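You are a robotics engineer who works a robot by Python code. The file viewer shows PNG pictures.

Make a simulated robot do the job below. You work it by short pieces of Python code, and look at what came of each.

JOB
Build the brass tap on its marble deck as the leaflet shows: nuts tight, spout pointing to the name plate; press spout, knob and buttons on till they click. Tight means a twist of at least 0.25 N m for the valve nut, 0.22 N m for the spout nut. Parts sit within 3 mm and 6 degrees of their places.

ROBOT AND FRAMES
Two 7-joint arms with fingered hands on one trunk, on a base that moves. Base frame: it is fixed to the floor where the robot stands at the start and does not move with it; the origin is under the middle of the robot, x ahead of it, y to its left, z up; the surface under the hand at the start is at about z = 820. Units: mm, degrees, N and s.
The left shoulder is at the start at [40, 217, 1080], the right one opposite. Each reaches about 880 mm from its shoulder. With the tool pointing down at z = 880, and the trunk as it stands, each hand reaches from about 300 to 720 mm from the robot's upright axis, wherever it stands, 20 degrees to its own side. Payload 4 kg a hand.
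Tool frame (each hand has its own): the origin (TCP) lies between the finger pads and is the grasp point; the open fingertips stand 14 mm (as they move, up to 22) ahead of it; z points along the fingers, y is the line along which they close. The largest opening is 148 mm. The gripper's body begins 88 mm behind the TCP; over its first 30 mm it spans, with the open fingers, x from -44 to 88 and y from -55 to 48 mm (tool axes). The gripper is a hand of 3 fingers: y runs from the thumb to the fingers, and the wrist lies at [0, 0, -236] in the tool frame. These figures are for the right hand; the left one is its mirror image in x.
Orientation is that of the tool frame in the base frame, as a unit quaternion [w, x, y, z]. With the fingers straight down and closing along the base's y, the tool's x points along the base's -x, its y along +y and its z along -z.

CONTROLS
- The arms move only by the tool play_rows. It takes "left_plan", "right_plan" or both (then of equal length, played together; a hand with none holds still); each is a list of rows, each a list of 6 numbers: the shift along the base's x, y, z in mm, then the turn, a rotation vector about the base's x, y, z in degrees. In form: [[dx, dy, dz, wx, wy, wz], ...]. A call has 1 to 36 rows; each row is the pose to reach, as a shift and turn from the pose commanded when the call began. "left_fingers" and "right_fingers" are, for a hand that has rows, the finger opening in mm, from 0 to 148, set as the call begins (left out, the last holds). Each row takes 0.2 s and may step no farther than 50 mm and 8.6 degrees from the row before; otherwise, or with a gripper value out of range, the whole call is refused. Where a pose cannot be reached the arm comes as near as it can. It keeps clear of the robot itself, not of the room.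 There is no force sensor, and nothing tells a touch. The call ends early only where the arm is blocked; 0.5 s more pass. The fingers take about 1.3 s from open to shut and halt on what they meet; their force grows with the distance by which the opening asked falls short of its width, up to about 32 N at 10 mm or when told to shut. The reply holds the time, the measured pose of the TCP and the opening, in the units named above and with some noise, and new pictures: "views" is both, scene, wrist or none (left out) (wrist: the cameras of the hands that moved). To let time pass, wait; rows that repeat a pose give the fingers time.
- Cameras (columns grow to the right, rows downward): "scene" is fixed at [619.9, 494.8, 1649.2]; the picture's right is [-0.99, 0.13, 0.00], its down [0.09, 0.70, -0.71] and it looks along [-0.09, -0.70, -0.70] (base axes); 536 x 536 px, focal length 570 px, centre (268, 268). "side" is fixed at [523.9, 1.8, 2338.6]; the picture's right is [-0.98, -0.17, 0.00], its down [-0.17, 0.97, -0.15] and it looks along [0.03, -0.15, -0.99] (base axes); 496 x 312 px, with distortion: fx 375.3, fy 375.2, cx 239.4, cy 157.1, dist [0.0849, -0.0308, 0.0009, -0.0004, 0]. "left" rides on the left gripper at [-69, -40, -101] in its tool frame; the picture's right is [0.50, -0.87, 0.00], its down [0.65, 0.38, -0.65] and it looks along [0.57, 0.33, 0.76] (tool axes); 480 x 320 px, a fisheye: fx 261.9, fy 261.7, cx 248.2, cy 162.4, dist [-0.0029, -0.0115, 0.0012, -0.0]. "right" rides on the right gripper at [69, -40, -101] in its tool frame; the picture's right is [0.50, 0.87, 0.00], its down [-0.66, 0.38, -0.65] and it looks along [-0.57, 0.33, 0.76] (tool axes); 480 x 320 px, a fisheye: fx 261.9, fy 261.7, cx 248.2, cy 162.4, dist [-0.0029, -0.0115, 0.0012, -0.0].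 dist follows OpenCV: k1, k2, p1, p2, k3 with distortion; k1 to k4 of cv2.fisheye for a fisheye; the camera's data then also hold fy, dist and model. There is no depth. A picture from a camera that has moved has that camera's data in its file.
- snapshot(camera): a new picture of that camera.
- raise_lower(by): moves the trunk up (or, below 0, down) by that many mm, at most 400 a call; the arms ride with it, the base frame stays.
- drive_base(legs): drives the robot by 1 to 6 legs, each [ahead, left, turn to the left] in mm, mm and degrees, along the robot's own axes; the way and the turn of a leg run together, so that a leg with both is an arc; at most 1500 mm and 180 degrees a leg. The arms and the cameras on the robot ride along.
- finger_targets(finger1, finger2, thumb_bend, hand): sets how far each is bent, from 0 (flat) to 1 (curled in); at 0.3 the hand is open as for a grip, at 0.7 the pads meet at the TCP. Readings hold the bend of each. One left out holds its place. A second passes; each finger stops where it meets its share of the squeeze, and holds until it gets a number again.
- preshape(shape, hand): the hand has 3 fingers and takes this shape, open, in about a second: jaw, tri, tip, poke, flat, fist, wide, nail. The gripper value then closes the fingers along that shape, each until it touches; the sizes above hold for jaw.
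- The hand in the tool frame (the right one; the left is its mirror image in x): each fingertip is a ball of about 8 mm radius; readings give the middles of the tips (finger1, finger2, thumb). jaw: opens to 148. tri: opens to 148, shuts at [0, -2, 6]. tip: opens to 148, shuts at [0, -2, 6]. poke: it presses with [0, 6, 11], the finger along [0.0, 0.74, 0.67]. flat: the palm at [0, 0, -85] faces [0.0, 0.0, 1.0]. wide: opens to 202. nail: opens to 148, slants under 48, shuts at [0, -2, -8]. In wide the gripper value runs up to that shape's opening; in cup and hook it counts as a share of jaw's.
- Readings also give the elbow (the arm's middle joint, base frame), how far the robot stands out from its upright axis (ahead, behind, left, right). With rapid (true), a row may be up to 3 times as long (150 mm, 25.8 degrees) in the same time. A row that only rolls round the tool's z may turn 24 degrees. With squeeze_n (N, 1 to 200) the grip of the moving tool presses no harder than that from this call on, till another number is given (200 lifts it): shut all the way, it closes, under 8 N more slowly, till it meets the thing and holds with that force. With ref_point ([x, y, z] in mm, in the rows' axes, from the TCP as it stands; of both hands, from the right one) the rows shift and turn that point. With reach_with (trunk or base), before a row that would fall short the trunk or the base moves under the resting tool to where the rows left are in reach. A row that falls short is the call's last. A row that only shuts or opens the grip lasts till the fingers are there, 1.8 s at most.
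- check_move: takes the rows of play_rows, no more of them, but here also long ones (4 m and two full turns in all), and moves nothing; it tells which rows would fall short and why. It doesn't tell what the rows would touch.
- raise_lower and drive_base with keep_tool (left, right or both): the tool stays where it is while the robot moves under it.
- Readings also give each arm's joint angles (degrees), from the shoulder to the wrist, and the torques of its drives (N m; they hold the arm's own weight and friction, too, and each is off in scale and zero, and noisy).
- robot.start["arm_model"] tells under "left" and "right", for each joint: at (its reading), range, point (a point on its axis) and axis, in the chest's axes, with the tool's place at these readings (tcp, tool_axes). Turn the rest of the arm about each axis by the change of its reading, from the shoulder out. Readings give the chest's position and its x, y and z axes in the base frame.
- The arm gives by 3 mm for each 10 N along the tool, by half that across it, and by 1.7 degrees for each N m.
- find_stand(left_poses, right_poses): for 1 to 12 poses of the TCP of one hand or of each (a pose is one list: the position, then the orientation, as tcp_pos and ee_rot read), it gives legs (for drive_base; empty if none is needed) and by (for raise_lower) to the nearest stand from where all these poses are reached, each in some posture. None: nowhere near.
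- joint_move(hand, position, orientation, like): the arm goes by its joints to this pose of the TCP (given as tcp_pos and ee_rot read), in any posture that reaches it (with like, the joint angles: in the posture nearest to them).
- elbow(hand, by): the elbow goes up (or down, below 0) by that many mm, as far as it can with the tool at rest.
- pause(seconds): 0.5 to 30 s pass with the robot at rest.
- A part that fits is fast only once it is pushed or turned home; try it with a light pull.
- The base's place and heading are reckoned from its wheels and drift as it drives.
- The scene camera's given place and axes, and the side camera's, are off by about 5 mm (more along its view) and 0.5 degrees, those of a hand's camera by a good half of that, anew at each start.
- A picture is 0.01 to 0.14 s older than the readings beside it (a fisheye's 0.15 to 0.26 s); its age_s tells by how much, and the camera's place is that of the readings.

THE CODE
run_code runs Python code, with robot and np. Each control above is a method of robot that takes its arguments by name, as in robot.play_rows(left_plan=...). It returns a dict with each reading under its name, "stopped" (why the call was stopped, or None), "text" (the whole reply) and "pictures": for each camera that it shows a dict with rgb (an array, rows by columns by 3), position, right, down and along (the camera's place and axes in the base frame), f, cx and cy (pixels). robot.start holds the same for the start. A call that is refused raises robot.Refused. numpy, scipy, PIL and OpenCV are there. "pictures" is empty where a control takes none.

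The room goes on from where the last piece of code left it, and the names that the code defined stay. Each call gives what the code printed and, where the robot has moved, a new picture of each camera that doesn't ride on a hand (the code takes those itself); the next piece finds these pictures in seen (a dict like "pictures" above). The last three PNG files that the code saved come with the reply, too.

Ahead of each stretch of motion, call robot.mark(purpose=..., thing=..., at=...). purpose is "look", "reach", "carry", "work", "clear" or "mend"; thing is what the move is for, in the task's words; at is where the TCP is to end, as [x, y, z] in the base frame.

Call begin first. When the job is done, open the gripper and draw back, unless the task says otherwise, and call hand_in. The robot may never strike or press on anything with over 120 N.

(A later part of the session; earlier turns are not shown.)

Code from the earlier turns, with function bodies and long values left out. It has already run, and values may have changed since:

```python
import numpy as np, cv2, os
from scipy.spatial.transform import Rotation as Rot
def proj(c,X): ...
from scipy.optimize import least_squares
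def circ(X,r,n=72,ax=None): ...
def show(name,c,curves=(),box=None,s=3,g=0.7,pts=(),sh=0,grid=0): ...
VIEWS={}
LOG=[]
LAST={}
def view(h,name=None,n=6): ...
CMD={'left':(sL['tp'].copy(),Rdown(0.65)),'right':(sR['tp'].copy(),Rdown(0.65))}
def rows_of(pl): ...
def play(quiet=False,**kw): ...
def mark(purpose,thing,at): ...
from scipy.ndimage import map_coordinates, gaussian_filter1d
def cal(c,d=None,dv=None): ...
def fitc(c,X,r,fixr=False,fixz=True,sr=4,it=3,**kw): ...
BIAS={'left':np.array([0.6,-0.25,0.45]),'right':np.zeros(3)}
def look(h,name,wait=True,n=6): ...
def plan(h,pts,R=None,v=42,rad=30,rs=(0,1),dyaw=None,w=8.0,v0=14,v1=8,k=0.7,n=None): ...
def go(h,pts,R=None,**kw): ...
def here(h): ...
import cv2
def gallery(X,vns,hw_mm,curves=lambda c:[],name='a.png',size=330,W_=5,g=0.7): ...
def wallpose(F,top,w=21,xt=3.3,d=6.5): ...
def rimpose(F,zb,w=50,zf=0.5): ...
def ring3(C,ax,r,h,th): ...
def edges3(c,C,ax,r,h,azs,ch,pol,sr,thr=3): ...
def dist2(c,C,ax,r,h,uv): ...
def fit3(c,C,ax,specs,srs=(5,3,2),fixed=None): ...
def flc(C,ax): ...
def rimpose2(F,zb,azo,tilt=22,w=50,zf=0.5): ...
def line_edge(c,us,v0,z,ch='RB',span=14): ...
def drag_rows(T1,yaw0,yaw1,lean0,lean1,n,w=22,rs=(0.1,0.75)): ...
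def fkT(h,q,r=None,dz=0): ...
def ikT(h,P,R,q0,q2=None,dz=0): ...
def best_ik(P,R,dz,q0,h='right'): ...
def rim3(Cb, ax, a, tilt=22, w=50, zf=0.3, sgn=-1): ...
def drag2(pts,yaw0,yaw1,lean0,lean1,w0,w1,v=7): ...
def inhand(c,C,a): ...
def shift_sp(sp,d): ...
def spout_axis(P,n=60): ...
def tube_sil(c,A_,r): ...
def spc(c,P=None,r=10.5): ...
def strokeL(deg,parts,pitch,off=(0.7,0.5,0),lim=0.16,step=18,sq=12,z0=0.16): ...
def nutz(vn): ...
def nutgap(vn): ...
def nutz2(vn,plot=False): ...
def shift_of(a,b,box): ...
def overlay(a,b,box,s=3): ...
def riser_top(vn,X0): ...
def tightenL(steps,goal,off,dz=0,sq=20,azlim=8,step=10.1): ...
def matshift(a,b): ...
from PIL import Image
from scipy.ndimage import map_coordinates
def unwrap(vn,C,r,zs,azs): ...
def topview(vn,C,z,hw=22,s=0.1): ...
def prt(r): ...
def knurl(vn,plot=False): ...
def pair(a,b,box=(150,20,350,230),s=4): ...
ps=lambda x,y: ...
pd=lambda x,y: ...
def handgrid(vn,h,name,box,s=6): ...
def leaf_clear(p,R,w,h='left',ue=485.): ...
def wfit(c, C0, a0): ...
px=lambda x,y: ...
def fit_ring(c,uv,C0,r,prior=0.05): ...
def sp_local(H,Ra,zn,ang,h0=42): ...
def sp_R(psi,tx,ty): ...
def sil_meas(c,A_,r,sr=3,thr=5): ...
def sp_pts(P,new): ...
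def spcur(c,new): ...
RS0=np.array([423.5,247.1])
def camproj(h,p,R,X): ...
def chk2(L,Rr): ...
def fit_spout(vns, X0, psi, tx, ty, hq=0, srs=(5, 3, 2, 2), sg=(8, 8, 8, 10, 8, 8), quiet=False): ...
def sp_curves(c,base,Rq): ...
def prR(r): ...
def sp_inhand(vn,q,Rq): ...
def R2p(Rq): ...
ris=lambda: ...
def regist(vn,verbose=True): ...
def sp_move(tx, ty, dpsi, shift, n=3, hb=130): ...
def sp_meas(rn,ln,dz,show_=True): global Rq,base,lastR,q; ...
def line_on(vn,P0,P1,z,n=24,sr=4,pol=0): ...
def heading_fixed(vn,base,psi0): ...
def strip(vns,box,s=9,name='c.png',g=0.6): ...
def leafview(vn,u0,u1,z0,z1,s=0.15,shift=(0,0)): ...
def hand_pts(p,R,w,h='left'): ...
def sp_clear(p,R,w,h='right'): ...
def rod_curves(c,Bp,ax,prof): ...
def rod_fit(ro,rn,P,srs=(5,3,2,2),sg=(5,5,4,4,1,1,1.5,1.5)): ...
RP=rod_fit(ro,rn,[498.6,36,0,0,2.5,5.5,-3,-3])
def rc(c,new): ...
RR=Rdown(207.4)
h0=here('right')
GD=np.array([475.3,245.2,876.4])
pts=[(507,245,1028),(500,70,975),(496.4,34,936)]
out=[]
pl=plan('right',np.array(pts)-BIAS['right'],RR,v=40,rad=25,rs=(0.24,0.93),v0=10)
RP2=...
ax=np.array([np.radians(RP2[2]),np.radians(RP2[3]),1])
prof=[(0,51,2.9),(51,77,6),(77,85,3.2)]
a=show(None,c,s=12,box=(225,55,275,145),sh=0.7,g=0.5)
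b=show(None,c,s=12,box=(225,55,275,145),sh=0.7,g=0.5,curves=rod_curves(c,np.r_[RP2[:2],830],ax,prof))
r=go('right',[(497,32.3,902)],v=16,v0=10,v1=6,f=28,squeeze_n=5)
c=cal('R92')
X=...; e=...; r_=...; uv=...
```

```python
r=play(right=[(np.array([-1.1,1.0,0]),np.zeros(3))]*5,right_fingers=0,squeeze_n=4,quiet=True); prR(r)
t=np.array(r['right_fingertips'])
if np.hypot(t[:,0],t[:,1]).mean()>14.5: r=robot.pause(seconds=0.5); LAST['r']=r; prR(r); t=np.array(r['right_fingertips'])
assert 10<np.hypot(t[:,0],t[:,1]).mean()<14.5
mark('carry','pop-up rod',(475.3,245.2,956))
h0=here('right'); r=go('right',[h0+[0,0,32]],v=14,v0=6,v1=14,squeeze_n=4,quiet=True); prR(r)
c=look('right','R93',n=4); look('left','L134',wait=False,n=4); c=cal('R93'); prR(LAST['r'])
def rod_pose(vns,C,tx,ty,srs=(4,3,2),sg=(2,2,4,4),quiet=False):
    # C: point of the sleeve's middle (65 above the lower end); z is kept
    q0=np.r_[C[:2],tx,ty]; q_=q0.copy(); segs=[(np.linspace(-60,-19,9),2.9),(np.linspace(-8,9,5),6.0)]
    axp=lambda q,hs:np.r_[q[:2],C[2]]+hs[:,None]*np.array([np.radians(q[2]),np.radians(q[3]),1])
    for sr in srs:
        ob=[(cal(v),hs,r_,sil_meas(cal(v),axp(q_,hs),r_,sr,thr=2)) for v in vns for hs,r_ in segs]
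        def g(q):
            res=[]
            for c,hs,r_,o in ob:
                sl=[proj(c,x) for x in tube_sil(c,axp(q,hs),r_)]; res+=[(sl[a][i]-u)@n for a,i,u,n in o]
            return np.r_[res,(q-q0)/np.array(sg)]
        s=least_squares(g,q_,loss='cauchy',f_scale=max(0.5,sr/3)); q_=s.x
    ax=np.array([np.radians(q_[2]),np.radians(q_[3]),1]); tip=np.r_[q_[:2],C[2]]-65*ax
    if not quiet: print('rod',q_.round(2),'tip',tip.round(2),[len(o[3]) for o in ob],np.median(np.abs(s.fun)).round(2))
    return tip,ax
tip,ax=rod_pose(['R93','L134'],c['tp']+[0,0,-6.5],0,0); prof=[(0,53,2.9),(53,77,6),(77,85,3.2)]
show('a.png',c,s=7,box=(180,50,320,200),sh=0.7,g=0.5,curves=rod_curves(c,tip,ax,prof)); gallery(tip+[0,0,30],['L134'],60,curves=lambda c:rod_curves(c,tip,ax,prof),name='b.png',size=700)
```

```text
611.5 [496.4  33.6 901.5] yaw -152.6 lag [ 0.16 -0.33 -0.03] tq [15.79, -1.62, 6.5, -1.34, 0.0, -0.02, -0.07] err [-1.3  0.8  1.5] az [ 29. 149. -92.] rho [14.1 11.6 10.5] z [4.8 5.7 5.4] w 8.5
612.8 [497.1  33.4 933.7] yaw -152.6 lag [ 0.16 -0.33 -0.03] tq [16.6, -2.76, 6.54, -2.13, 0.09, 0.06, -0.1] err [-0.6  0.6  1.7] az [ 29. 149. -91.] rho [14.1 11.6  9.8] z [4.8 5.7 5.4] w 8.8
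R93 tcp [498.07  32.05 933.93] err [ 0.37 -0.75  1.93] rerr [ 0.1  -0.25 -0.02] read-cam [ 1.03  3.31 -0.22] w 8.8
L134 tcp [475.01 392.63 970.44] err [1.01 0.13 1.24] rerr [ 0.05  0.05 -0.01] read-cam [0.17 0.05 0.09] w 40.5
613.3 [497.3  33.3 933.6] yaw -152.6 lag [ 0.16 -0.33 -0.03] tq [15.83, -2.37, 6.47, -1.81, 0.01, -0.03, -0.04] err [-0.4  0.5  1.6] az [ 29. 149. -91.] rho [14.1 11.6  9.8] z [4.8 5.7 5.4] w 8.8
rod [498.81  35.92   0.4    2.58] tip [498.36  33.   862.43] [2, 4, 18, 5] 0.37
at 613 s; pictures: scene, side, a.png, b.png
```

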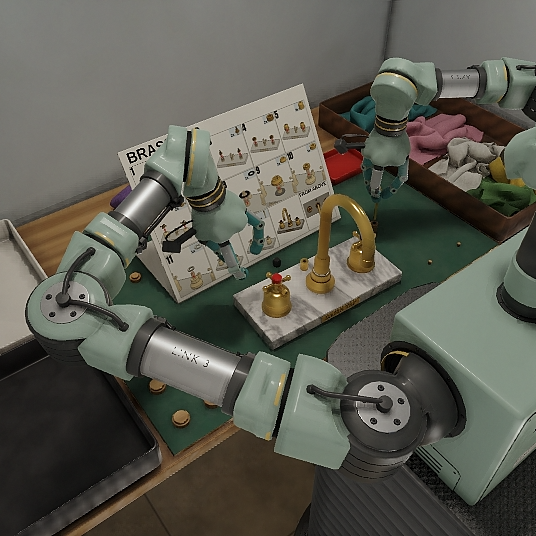

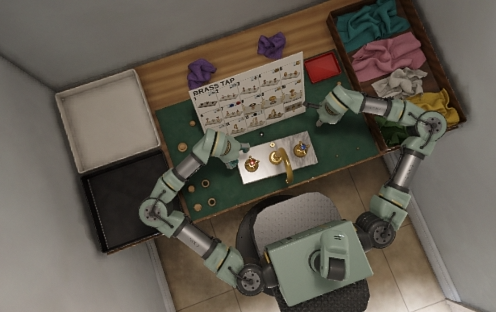

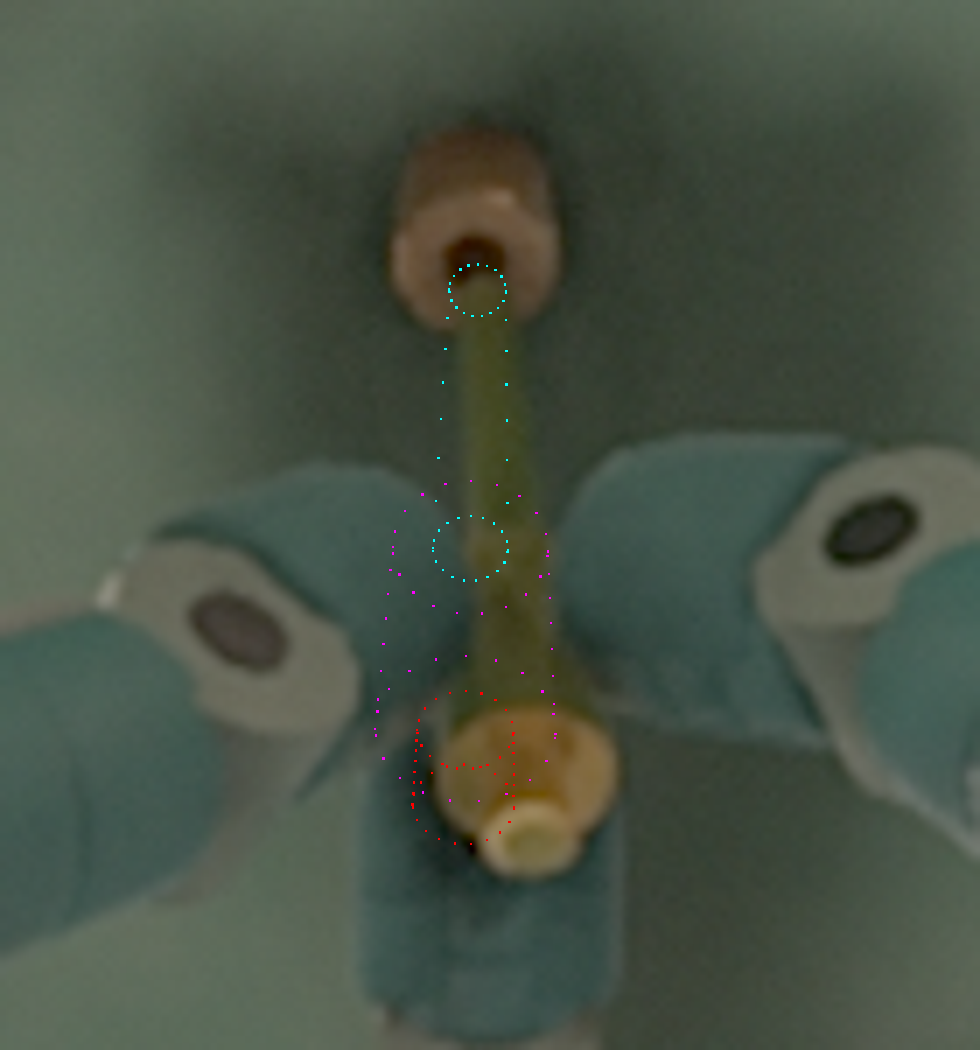

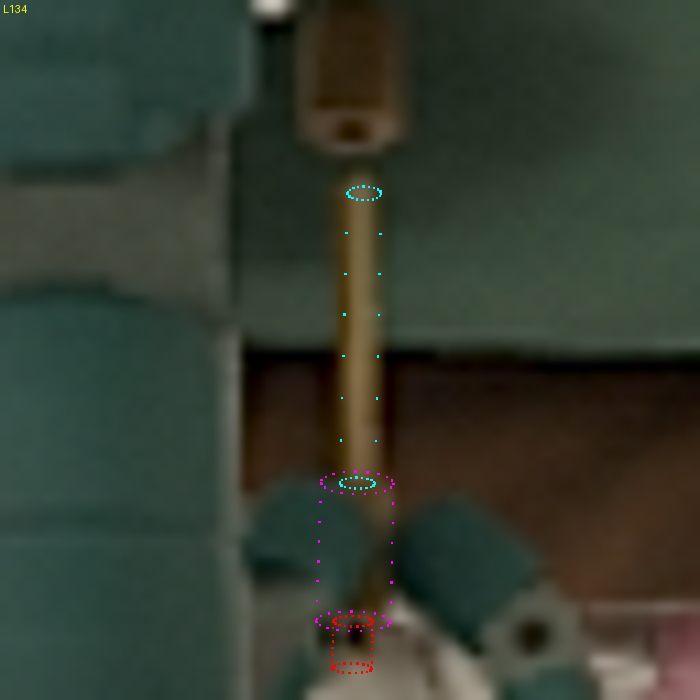

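```python
def axis_edges(c,P0,P1,r_,ch,n=10,sr=3):
    # centre line of a rod in the picture, from the two flanks of a colour channel
    A_=np.linspace(P0,P1,n); u=proj(c,A_); a,b=tube_sil(c,A_,r_); hw=np.linalg.norm(proj(c,a)-proj(c,b),axis=1)/2
    t=np.gradient(u,axis=0); t/=np.linalg.norm(t,axis=1,keepdims=True); nn=np.stack([t[:,1],-t[:,0]],1); img=np.asarray(c['rgb'],float)@np.array(ch,float); s=np.arange(-14,14.01,0.1); out=[]
    for i in range(n):
        p=u[i]+s[:,None]*nn[i]-0.5; pr=sum(map_coordinates(img,[p[:,1]+k*t[i,1],p[:,0]+k*t[i,0]],order=1,mode='nearest') for k in(-1,0,1))/3; g=gaussian_filter1d(pr,6,order=1)
        d=np.arange(-sr,sr+.01,0.1); sc=np.interp(d-hw[i],s,g)-np.interp(d+hw[i],s,g); out.append((u[i]+d[sc.argmax()]*nn[i],nn[i],sc.max()*10))
    return out
def rod_pose2(rn,others,top0,tip0,L=79.,hs=(3,42),quiet=False,w_oth=1.0):
    # top: centre of the sleeve's top face, tip: lower end
    c=cal(rn); X,r_,uv,e=fitc(c,top0,6.0,ch=(1,-0.3,-0.7),pol=-1,sr=5,arc=[(-60,140),(220,300)],n=48,thr=1.0,fixr=True)
    top=X.copy(); tip=np.array(tip0,float)
    for sr in (5,3,2):
        ax=(top-tip)/np.linalg.norm(top-tip); ob=[(cal(v),axis_edges(cal(v),tip+hs[0]*ax,tip+hs[1]*ax,2.9,(1,0,-1),sr=sr),1.0 if v==rn else w_oth) for v in [rn]+others]
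        def g(p):
            tp=np.r_[p,top[2]-L]; a=(top-tp)/np.linalg.norm(top-tp); res=[]
            for cc,o,w in ob:
                u=proj(cc,np.linspace(tp+hs[0]*a,tp+hs[1]*a,len(o))); res+=[w*(u[i]-o[i][0])@o[i][1] for i in range(len(o))]
            return np.r_[res,0.1*(p-tip0[:2])]
        s=least_squares(g,tip[:2],loss='cauchy',f_scale=0.6); tip=np.r_[s.x,top[2]-L]
    ax=(top-tip)/np.linalg.norm(top-tip)
    if not quiet: print('top',top.round(2),len(uv),round(e,2),'tip',tip.round(2),'tilt',np.degrees(ax[:2]).round(1),'in hand top',(c['tR'].T@(top-c['tp'])).round(1),'tip',(c['tR'].T@(tip-c['tp'])).round(1),np.median(np.abs(s.fun)).round(2))
    return top,tip,ax
c=cal('R93'); top0=c['tp']+c['tR']@[1.4,2.0,-5.5]
top,tip,ax=rod_pose2('R93',['L134'],top0,top0-[0,0,79])
prof=[(0,55,2.9),(55,79,6),(79,87,3.2)]
show('a.png',c,s=7,box=(180,50,320,200),sh=0.7,g=0.5,curves=rod_curves(c,tip,ax,prof)); gallery(tip+[0,0,30],['L134'],60,curves=lambda c:rod_curves(c,tip,ax,prof),name='b.png',size=700)
for vn in ['L124','L132','L133']:
    G,rg,uvg,eg=fitc(cal(vn),[475.3,245,876.4],8,ch=(1,0,-1),pol=-1,sr=3,arc=(80,280),n=48,thr=2,fixr=True); print(vn,G.round(2),len(uvg),round(eg,2))
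```

```text
top [500.16  30.85 939.44] 37 0.2 tip [497.07  29.19 860.44] tilt [2.2 1.2] in hand top [ 1.3  2.  -5.5] tip [-2.5  2.  73.5] 0.09
L124 [474.86 243.56 876.4 ] 27 0.33
L132 [474.15 246.45 876.4 ] 21 0.44
L133 [474.17 247.27 876.4 ] 19 0.37
at 613 s; pictures: a.png, b.png
```

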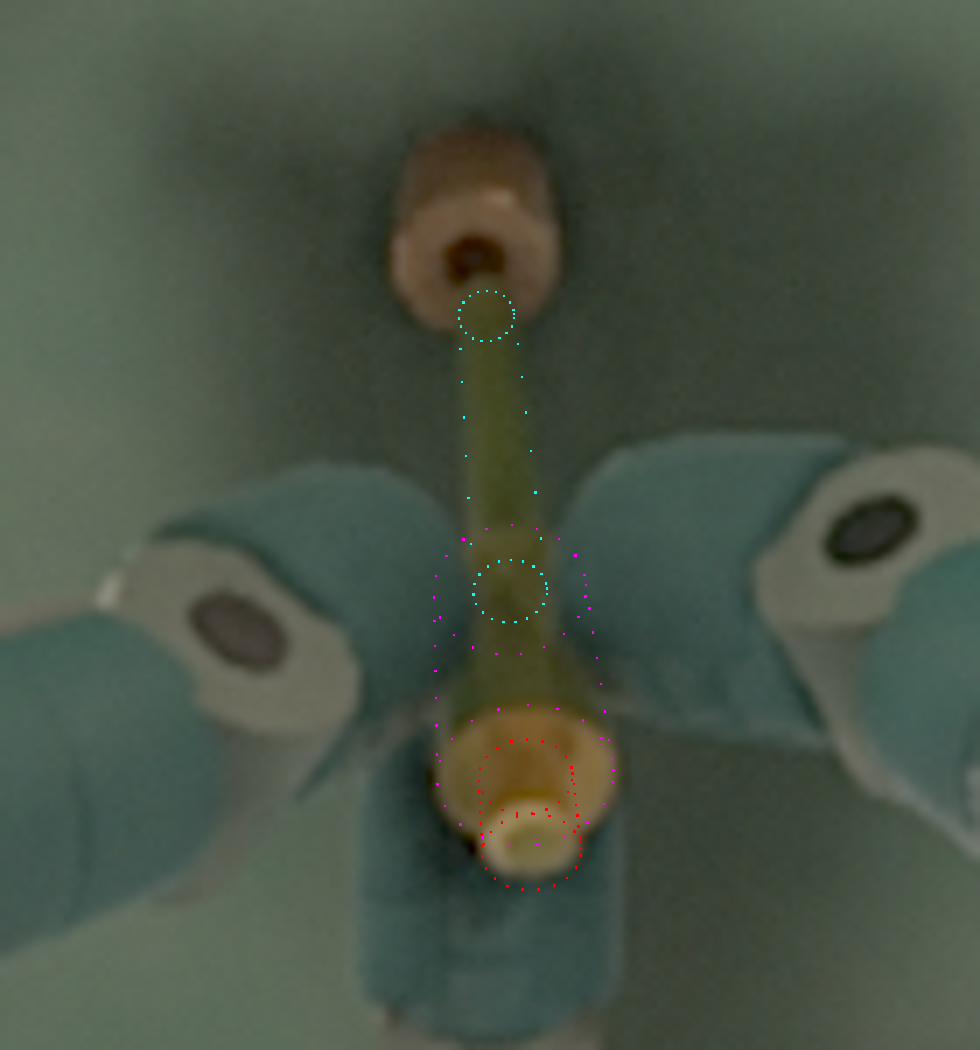

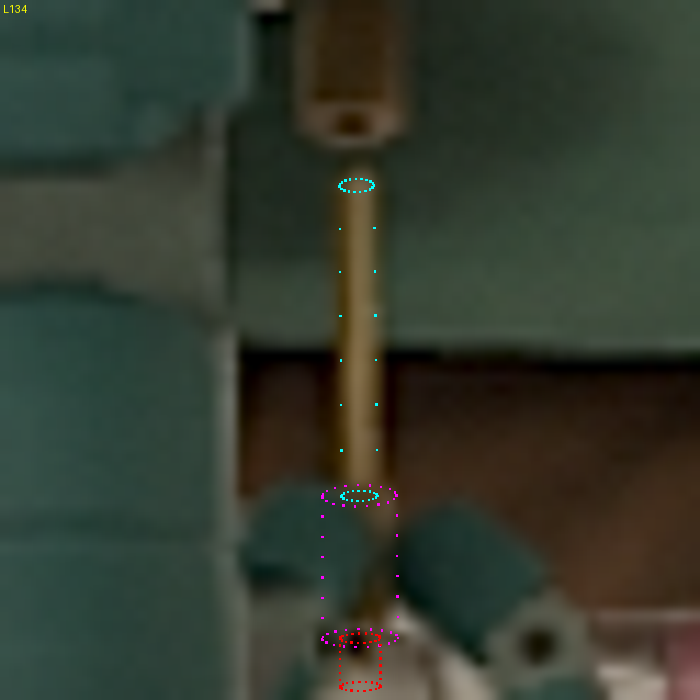

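```python
BIAS['right']=np.array([-0.8,0.6,1.8]); h0=here('right')
pts=[(499,70,964),(494,205,964),(476,246.8,957)]
pl=plan('right',np.array(pts)-BIAS['right'],None,v=40,rad=25,v0=12,v1=6,k=0.55)
print([(sp_clear(h0+s,RR,10)[0],float(leaf_clear(h0+s,RR,10,'right')[0])) for s,rv in pl]); txt=robot.check_move(right_plan=rows_of(pl))['text']; print(txt)
assert 'every row' in txt
mark('carry','pop-up rod',pts[-1])
r=play(right=pl,squeeze_n=4,quiet=True); prR(r)
c=look('right','R94',n=4); look('left','L135',wait=False,n=4); c=cal('R94')
top0=c['tp']+c['tR']@[1.3,2.0,-5.5]; top,tip,ax=rod_pose2('R94',[],top0,c['tp']+c['tR']@[-1.3,1.3,73.5])
gd=lambda:[circ(GD,8),circ(GD,3.4)]
show('a.png',c,s=8,box=(185,35,305,185),sh=0.7,g=0.6,curves=rod_curves(c,tip,ax,prof)+gd()); gallery(GD+[0,0,5],['L135'],30,curves=lambda c:rod_curves(c,tip,ax,prof)+gd(),name='b.png',size=800)
S=view('scene','S26',10); gallery(GD+[0,0,15],['S26'],45,curves=lambda c:rod_curves(c,tip,ax,prof)+gd(),name='c.png',size=800)
```

```text
[(149.4, 83.7), (136.6, 86.6), (111.2, 92.0), (76.8, 93.6), (46.3, 94.8), (27.0, 96.6), (22.8, 100.8), (18.4, 104.6), (14.1, 106.8), (11.8, 108.2)]
every row is in reach
right fingertips at the last pose, as now bent (base frame): [[456.0, -303.0, 952.0], [438.0, -290.0, 951.0], [455.0, -282.0, 952.0]]
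616.3 [475.1 245.3 957.8] yaw -152.6 lag [ 0.16 -0.   -0.03] tq [17.63, 0.49, 6.44, -1.35, 0.19, 0.08, -0.01] err [-1.7 -0.9  2.6] az [ 29. 147. -91.] rho [14.1 12.1  9.8] z [4.8 4.3 5.4] w 8.8
R94 tcp [475.13 245.88 957.37] err [-1.67 -0.32  2.17] rerr [ 0.17  0.27 -0.1 ] read-cam [ 1.71 -0.28  0.89] w 8.8
L135 tcp [475.54 392.84 970.3 ] err [1.54 0.34 1.1 ] rerr [0.01 0.06 0.01] read-cam [-1.76  0.88 -0.84] w 40.5
top [477.36 244.89 962.85] 36 0.34 tip [474.06 244.44 883.85] tilt [2.4 0.3] in hand top [ 1.5  1.9 -5.5] tip [-1.4  1.1 73.5] 0.05
at 617 s; pictures: scene, side, a.png, b.png, c.png
```

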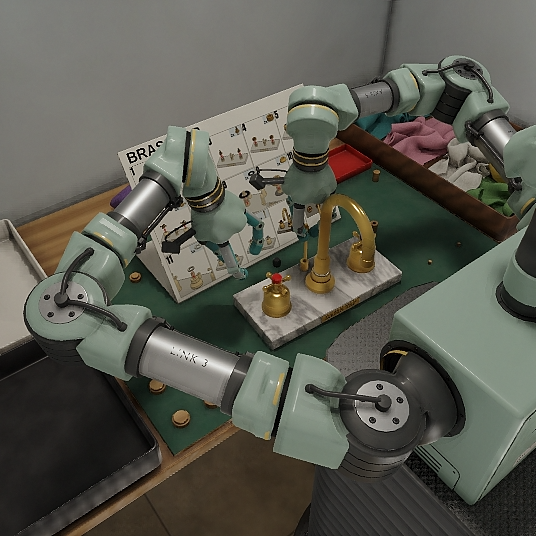

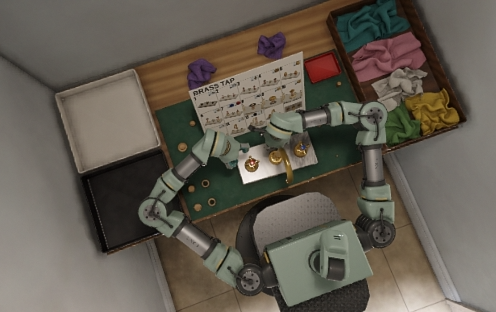

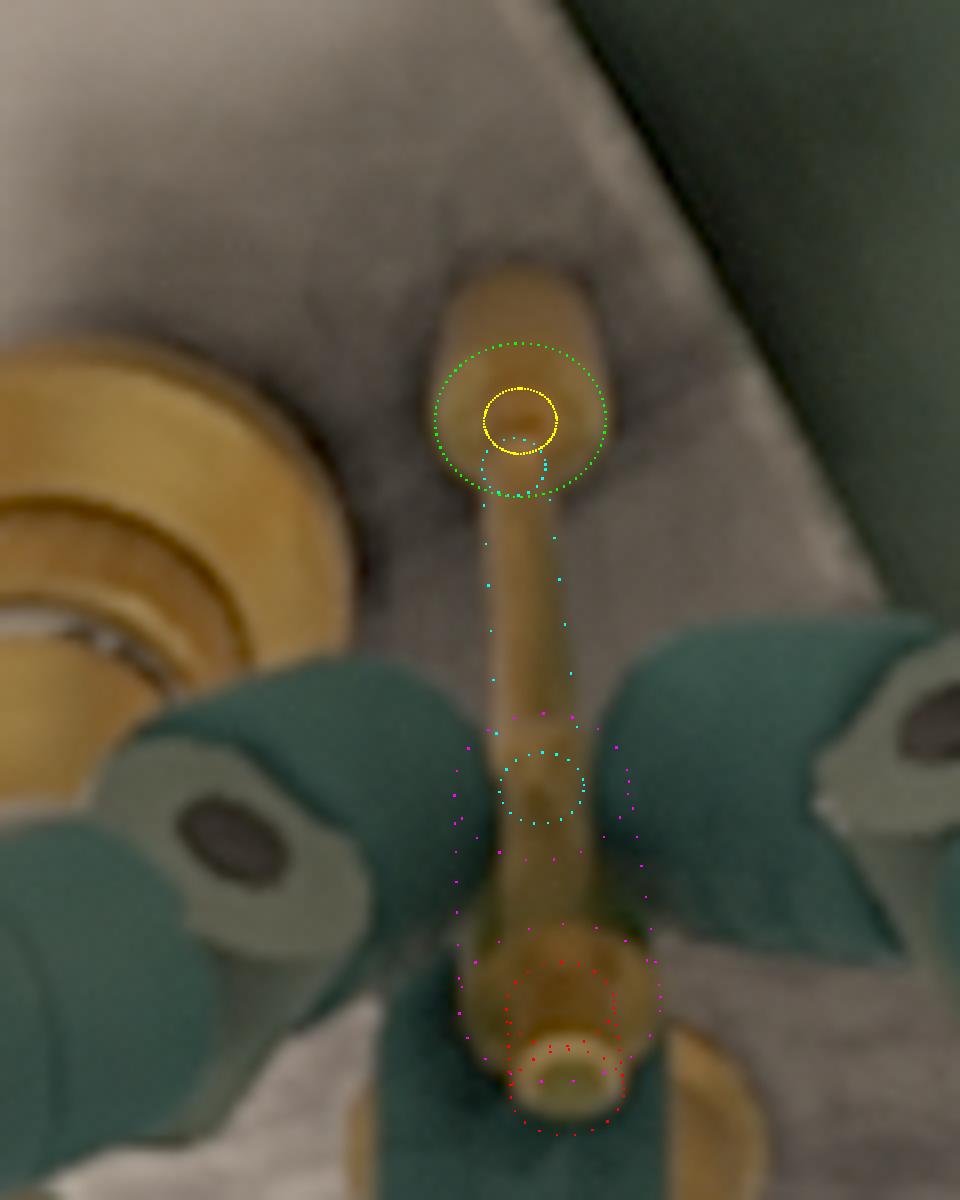

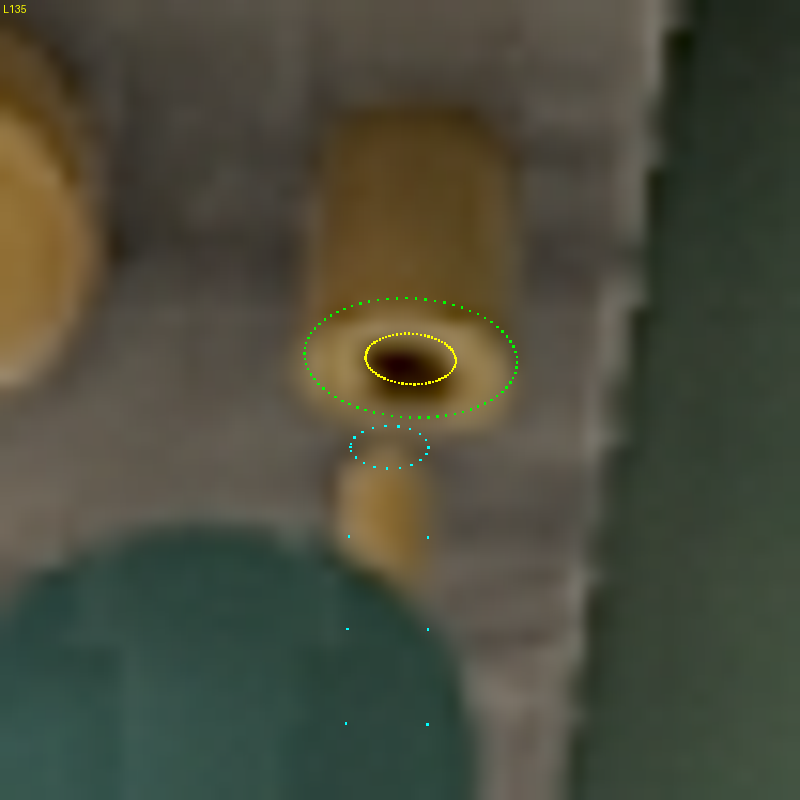

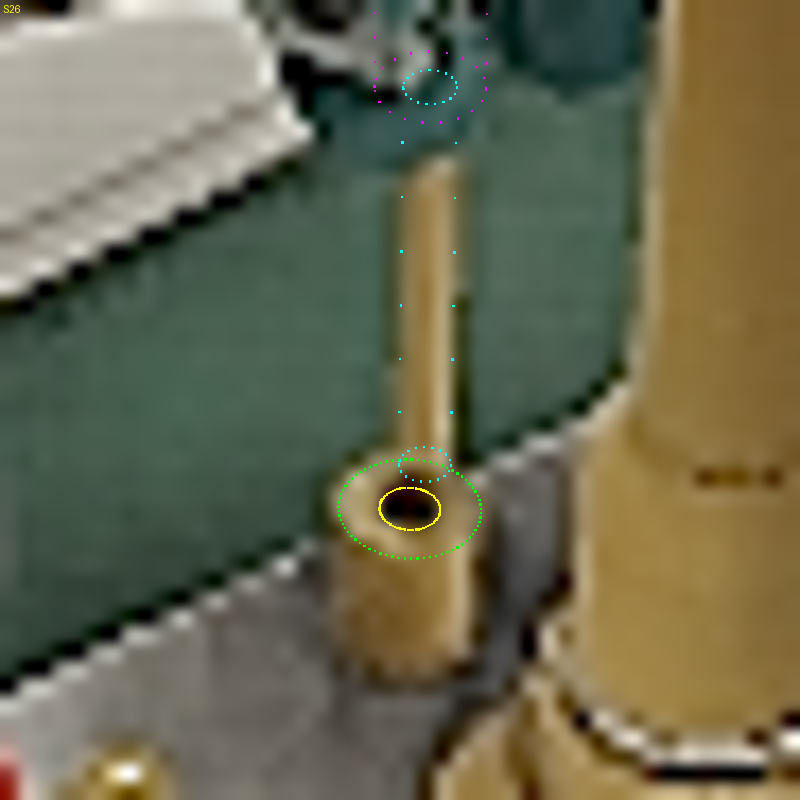

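```python
mark('carry','pop-up rod',here('right')+[1.2,1.1,-5.5])
r=play(right=[(np.array([1.2,1.1,-z]),np.zeros(3)) for z in (2.5,5.5)],squeeze_n=4,quiet=True); prR(r)
def rod_look(rn,ln,sn,top_in=(1.5,1.9,-5.5),tip_in=(-1.4,1.1,73.5),hs=(10,42)):
    global top,tip,ax
    look('right',rn,n=5); look('left',ln,wait=False,n=5); c=cal(rn)
    top,tip,ax=rod_pose2(rn,[],c['tp']+c['tR']@np.array(top_in),c['tp']+c['tR']@np.array(tip_in),hs=hs)
    S=view('scene',sn,10); rcv=lambda c:rod_curves(c,tip,ax,prof)+gd()
    gallery(GD+[0,0,3],[rn,ln,sn],24,curves=rcv,name='a.png',size=620,g=0.6); gallery(GD+[0,0,3],[rn,ln,sn],24,name='b.png',size=620,g=0.6)
rod_look('R95','L136','S27')
```

```text
617.5 [476.5 246.8 953.4] yaw -152.5 lag [0.17 0.16 0.08] tq [17.74, -0.22, 6.26, -1.57, 0.01, -0.03, 0.0] err [-1.5 -0.5  3.7] az [ 37. 149. -91.] rho [13.1 12.8  9.8] z [5.6 6.2 5.4] w 8.7
R95 tcp [476.89 246.49 953.36] err [-1.11 -0.81  3.66] rerr [ 0.19  0.1  -0.03] read-cam [1.54 1.53 0.07] w 8.8
L136 tcp [475.45 392.89 970.3 ] err [1.45 0.39 1.1 ] rerr [0.01 0.05 0.01] read-cam [-1.75  0.89 -0.84] w 40.5
top [478.56 244.79 958.85] 36 0.34 tip [476.09 245.08 879.85] tilt [ 1.8 -0.2] in hand top [ 0.7  2.3 -5.5] tip [-1.4  1.2 73.5] 0.1
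at 618 s; pictures: scene, side, a.png, b.png
```

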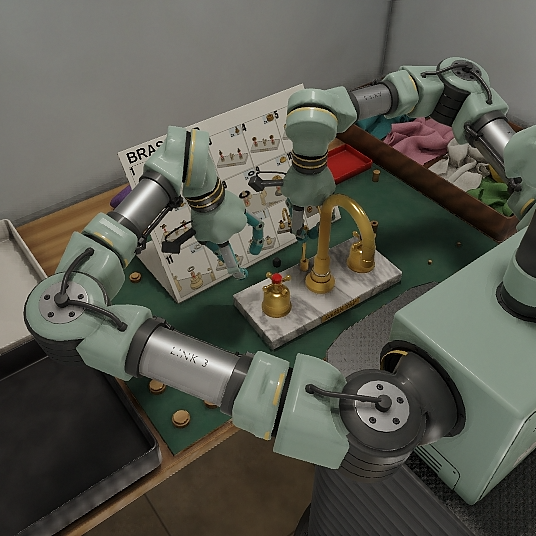

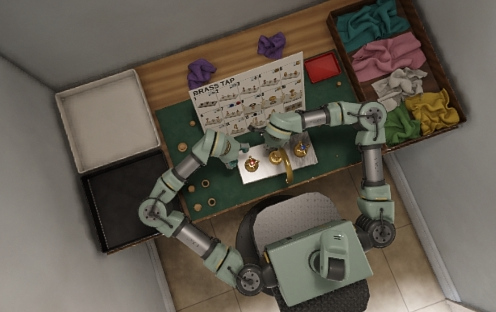

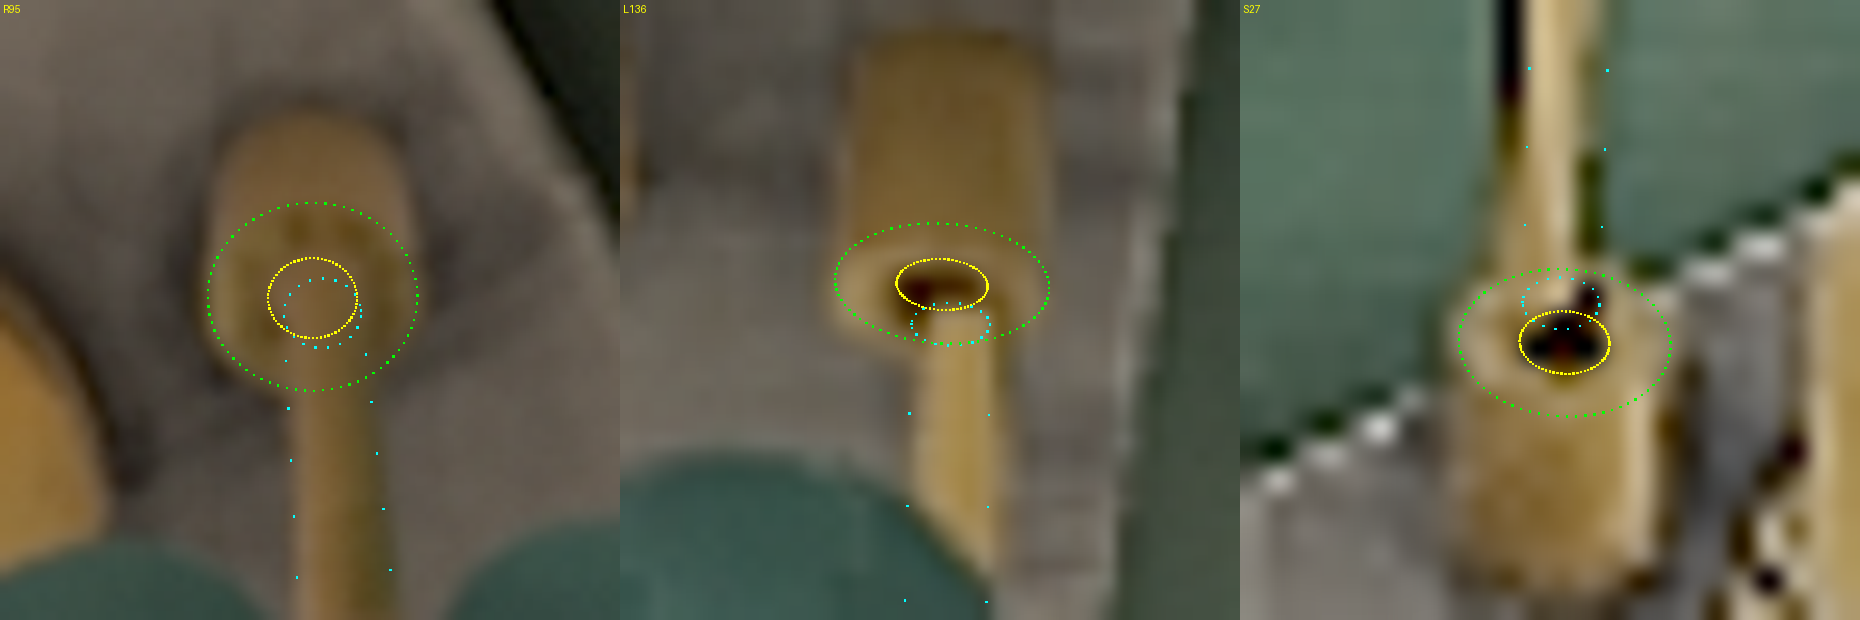

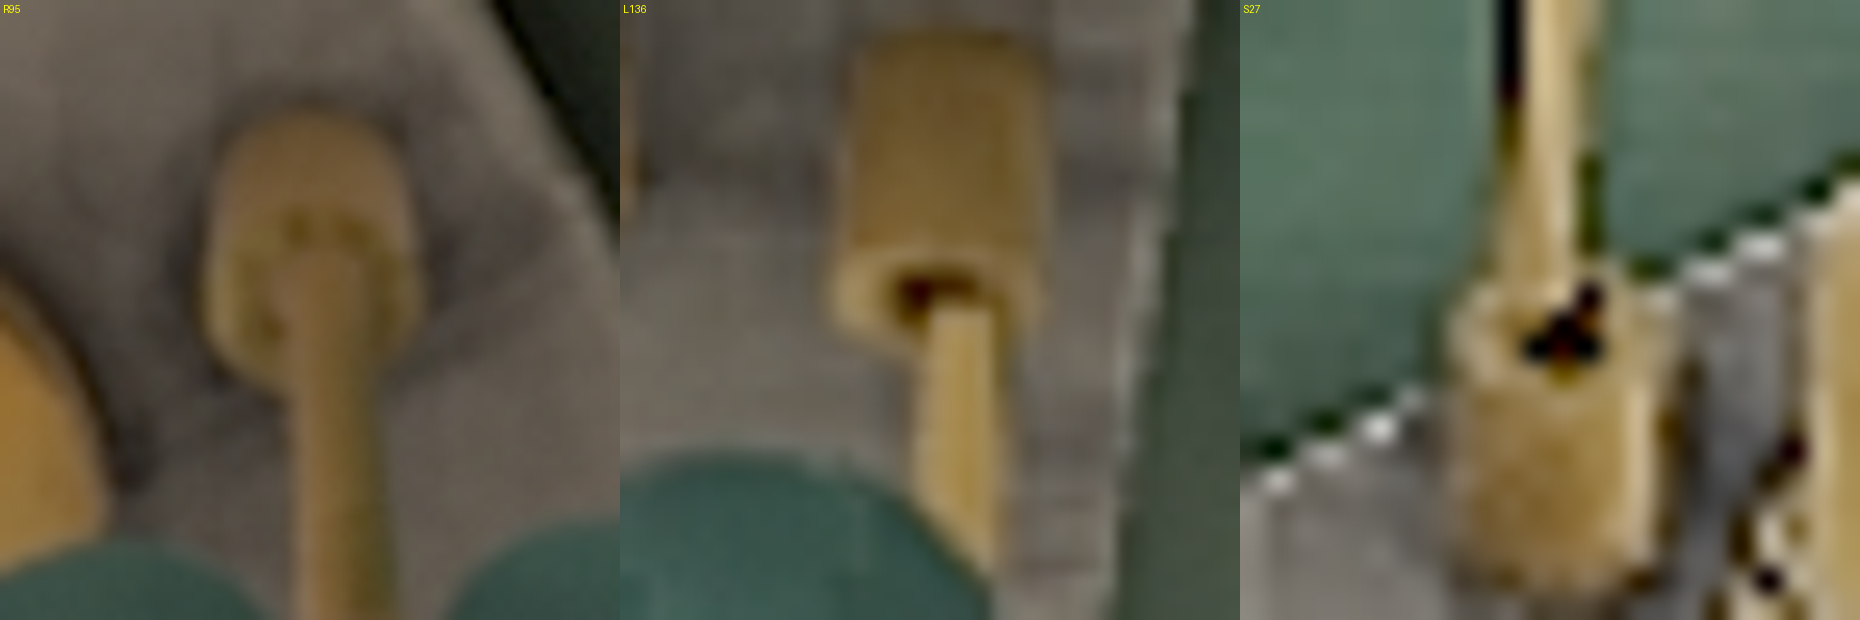

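```python
mark('carry','pop-up rod',here('right')+[-1.3,-0.5,-8])
r=play(right=[(np.array([-1.3,-0.5,-z]),np.zeros(3)) for z in (0.7,2,4,6,8)],squeeze_n=4,quiet=True); prR(r)
rod_look('R96','L137','S28',top_in=(0.8,2.2,-5.5),hs=(18,42))
show('c.png',cal('R96'),s=7,box=(185,35,305,185),sh=0.7,g=0.6,curves=rod_curves(cal('R96'),tip,ax,prof))
```

```text
619.4 [475.2 247.  943.3] yaw -152.7 lag [ 0.25  0.56 -0.14] tq [16.9, 0.1, 5.58, -0.57, 0.34, 0.17, -0.04] err [-1.5  0.2  1.6] az [ 29. 148. -91.] rho [14.2 11.3  9.8] z [4.2 5.5 5.4] w 8.8
R96 tcp [475.31 246.78 943.53] err [-1.39 -0.02  1.83] rerr [ 0.15  0.65 -0.16] read-cam [ 2.03  1.33 -0.55] w 8.8
L137 tcp [475.58 392.92 970.31] err [1.58 0.42 1.11] rerr [0.01 0.06 0.01] read-cam [-1.76  0.9  -0.85] w 40.5
top [477.41 245.51 949.01] 37 0.31 tip [473.59 245.43 870.01] tilt [2.8 0.1] in hand top [ 1.2  2.  -5.5] tip [-1.5  1.  73.5] 0.08
at 620 s; pictures: scene, side, a.png, b.png, c.png
```

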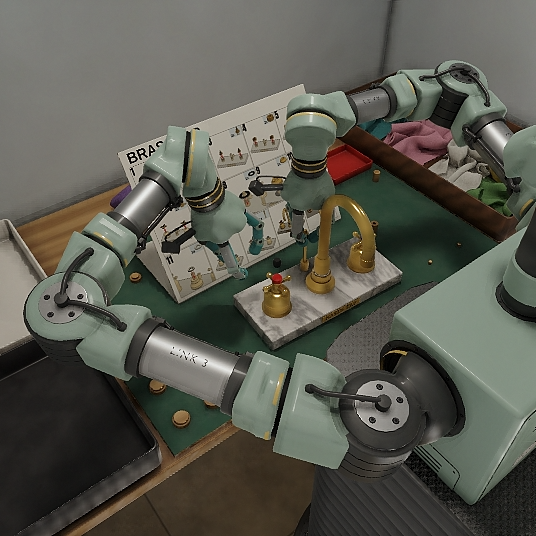

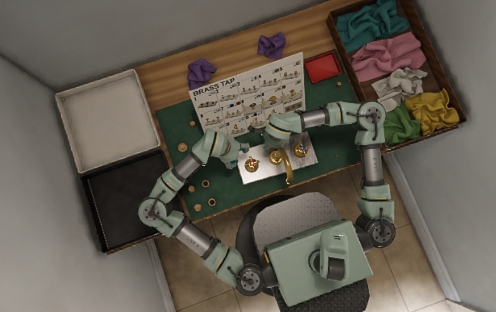

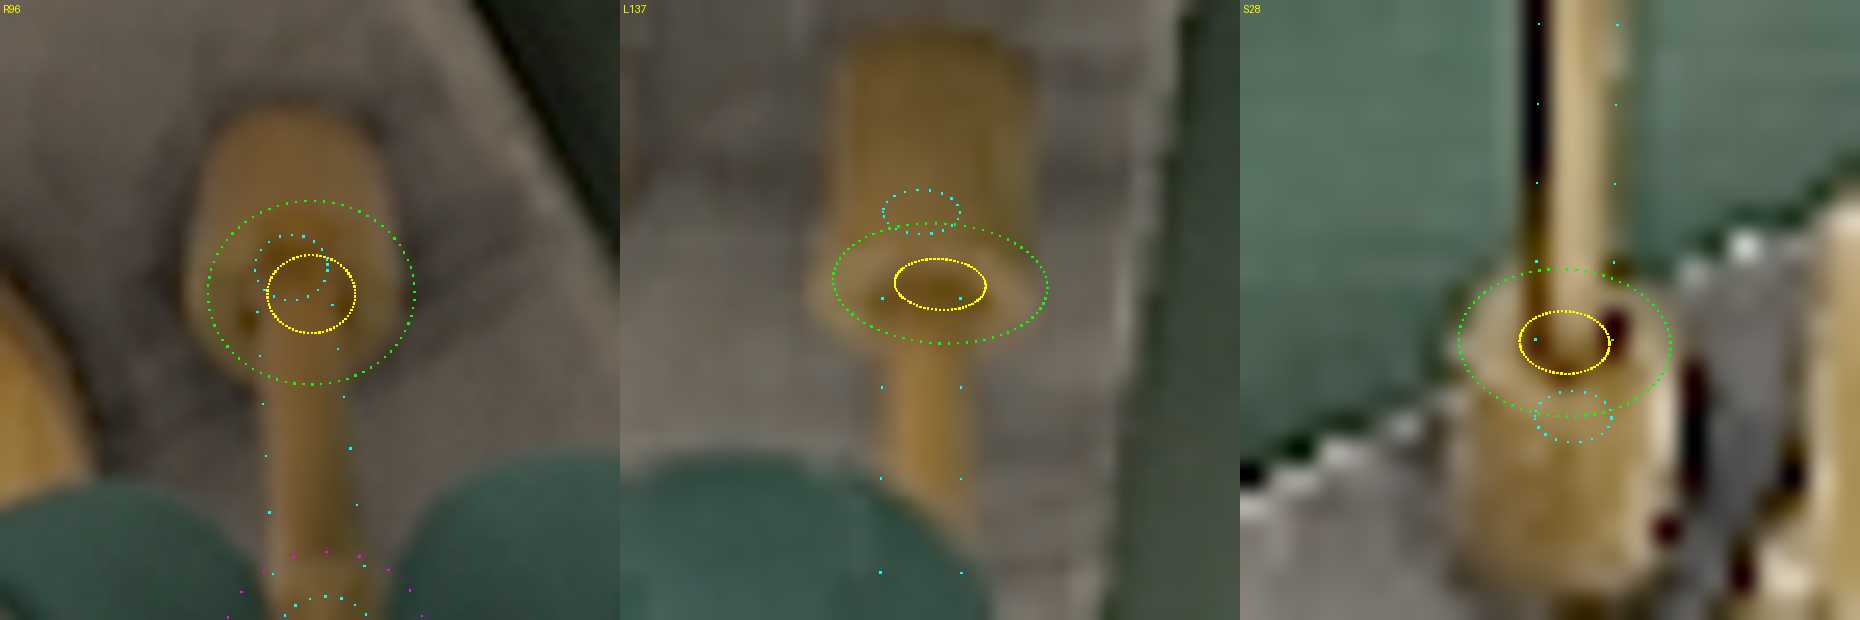

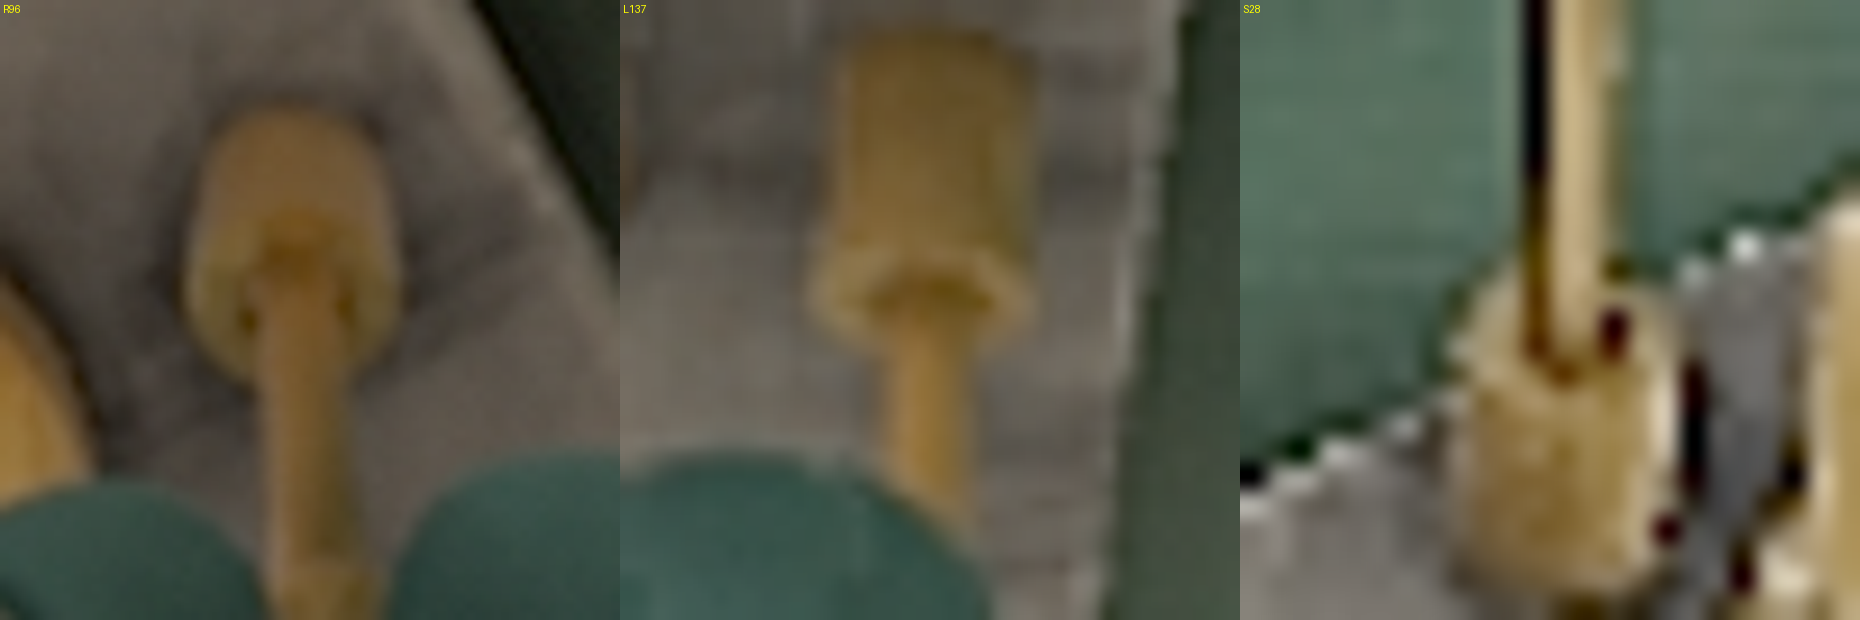

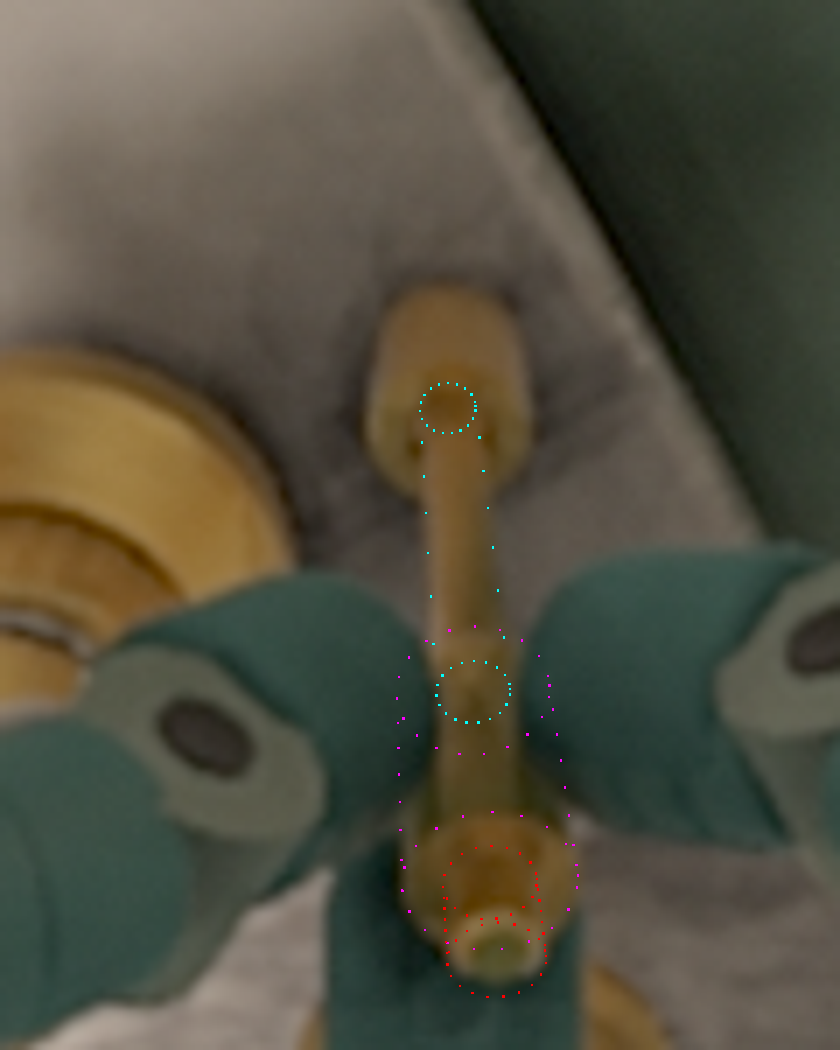

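```python
def shift_px(a,b,bx):
    g=lambda x:cv2.GaussianBlur(np.float32(x.mean(2)),(0,0),0.8)[bx[1]:bx[3],bx[0]:bx[2]]
    W=np.eye(2,3,dtype=np.float32); cc,W=cv2.findTransformECC(g(VIEWS[a]['rgb']),g(VIEWS[b]['rgb']),W,cv2.MOTION_TRANSLATION,(3,100,1e-6),None,1); return W[:,2].round(2),round(cc,3)
for a,b in [('L134','L135'),('L135','L136'),('L136','L137')]:
    print(a,b,[(nm,shift_px(a,b,bx)) for nm,bx in [('deck FL',(120,5,150,40)),('deck BL',(270,2,300,35)),('socket',(188,160,226,205)),('neck',(180,215,222,265)),('leaflet',(400,40,460,100))]])
for a,b in [('S25','S26'),('S26','S27'),('S27','S28')]:
    print(a,b,[(nm,shift_px(a,b,bx)) for nm,bx in [('deck FL',(258,325,290,355)),('deck FR',(385,258,408,290)),('arch',(345,205,385,260)),('cup',(168,405,195,432))]])
show('a.png',cal('S28'),box=(255,140,385,300),s=7,sh=0.7); show('b.png',cal('L137'),s=2.5); show('c.png',cal('R96'),s=2.5)
for r_ in LOG[-4:]: prR(r_)
```

```text
L134 L135 [('deck FL', (array([-0.2 ,  1.45], dtype=float32), 0.982)), ('deck BL', (array([-0.26,  0.99], dtype=float32), 0.982)), ('socket', (array([-0.2 ,  0.43], dtype=float32), 0.902)), ('neck', (array([-0.23,  0.16], dtype=float32), 0.874)), ('leaflet', (array([-0.47,  1.48], dtype=float32), 0.894))]
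L135 L136 [('deck FL', (array([ 0.09, -0.11], dtype=float32), 0.998)), ('deck BL', (array([ 0.26, -0.12], dtype=float32), 0.997)), ('socket', (array([ 0.09, -0.03], dtype=float32), 0.995)), ('neck', (array([ 0.27, -0.1 ], dtype=float32), 0.974)), ('leaflet', (array([ 0.15, -0.08], dtype=float32), 0.993))]
L136 L137 [('deck FL', (array([-0.84,  0.18], dtype=float32), 0.998)), ('deck BL', (array([-1.16, -0.02], dtype=float32), 0.997)), ('socket', (array([-0.7 , -0.06], dtype=float32), 0.987)), ('neck', (array([-0.89, -0.5 ], dtype=float32), 0.973)), ('leaflet', (array([-1.02, -0.13], dtype=float32), 0.992))]
S25 S26 [('deck FL', (array([-0.03, -0.06], dtype=float32), 0.998)), ('deck FR', (array([0.02, 0.08], dtype=float32), 0.997)), ('arch', (array([0.19, 0.31], dtype=float32), 0.85)), ('cup', (array([-0.  ,  0.02], dtype=float32), 1.0))]
S26 S27 [('deck FL', (array([0.02, 0.03], dtype=float32), 1.0)), ('deck FR', (array([-0.  , -0.01], dtype=float32), 1.0)), ('arch', (array([-0.01, -0.01], dtype=float32), 0.999)), ('cup', (array([ 0.02, -0.  ], dtype=float32), 0.999))]
S27 S28 [('deck FL', (array([0.25, 0.22], dtype=float32), 0.991)), ('deck FR', (array([0.35, 0.32], dtype=float32), 0.993)), ('arch', (array([0.21, 0.19], dtype=float32), 0.984)), ('cup', (array([0.16, 0.39], dtype=float32), 0.975))]
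612.8 [497.1  33.4 933.7] yaw -152.6 lag [ 0.16 -0.33 -0.03] tq [16.6, -2.76, 6.54, -2.13, 0.09, 0.06, -0.1] err [  20.4 -213.4   -8. ] az [ 29. 149. -91.] rho [14.1 11.6  9.8] z [4.8 5.7 5.4] w 8.8
616.3 [475.1 245.3 957.8] yaw -152.6 lag [ 0.16 -0.   -0.03] tq [17.63, 0.49, 6.44, -1.35, 0.19, 0.08, -0.01] err [-1.6 -1.5 16.1] az [ 29. 147. -91.] rho [14.1 12.1  9.8] z [4.8 4.3 5.4] w 8.8
617.5 [476.5 246.8 953.4] yaw -152.5 lag [0.17 0.16 0.08] tq [17.74, -0.22, 6.26, -1.57, 0.01, -0.03, 0.0] err [-0.2 -0.  11.7] az [ 37. 149. -91.] rho [13.1 12.8  9.8] z [5.6 6.2 5.4] w 8.7
619.4 [475.2 247.  943.3] yaw -152.7 lag [ 0.25  0.56 -0.14] tq [16.9, 0.1, 5.58, -0.57, 0.34, 0.17, -0.04] err [-1.5  0.2  1.6] az [ 29. 148. -91.] rho [14.2 11.3  9.8] z [4.2 5.5 5.4] w 8.8
at 620 s; pictures: a.png, b.png, c.png
```

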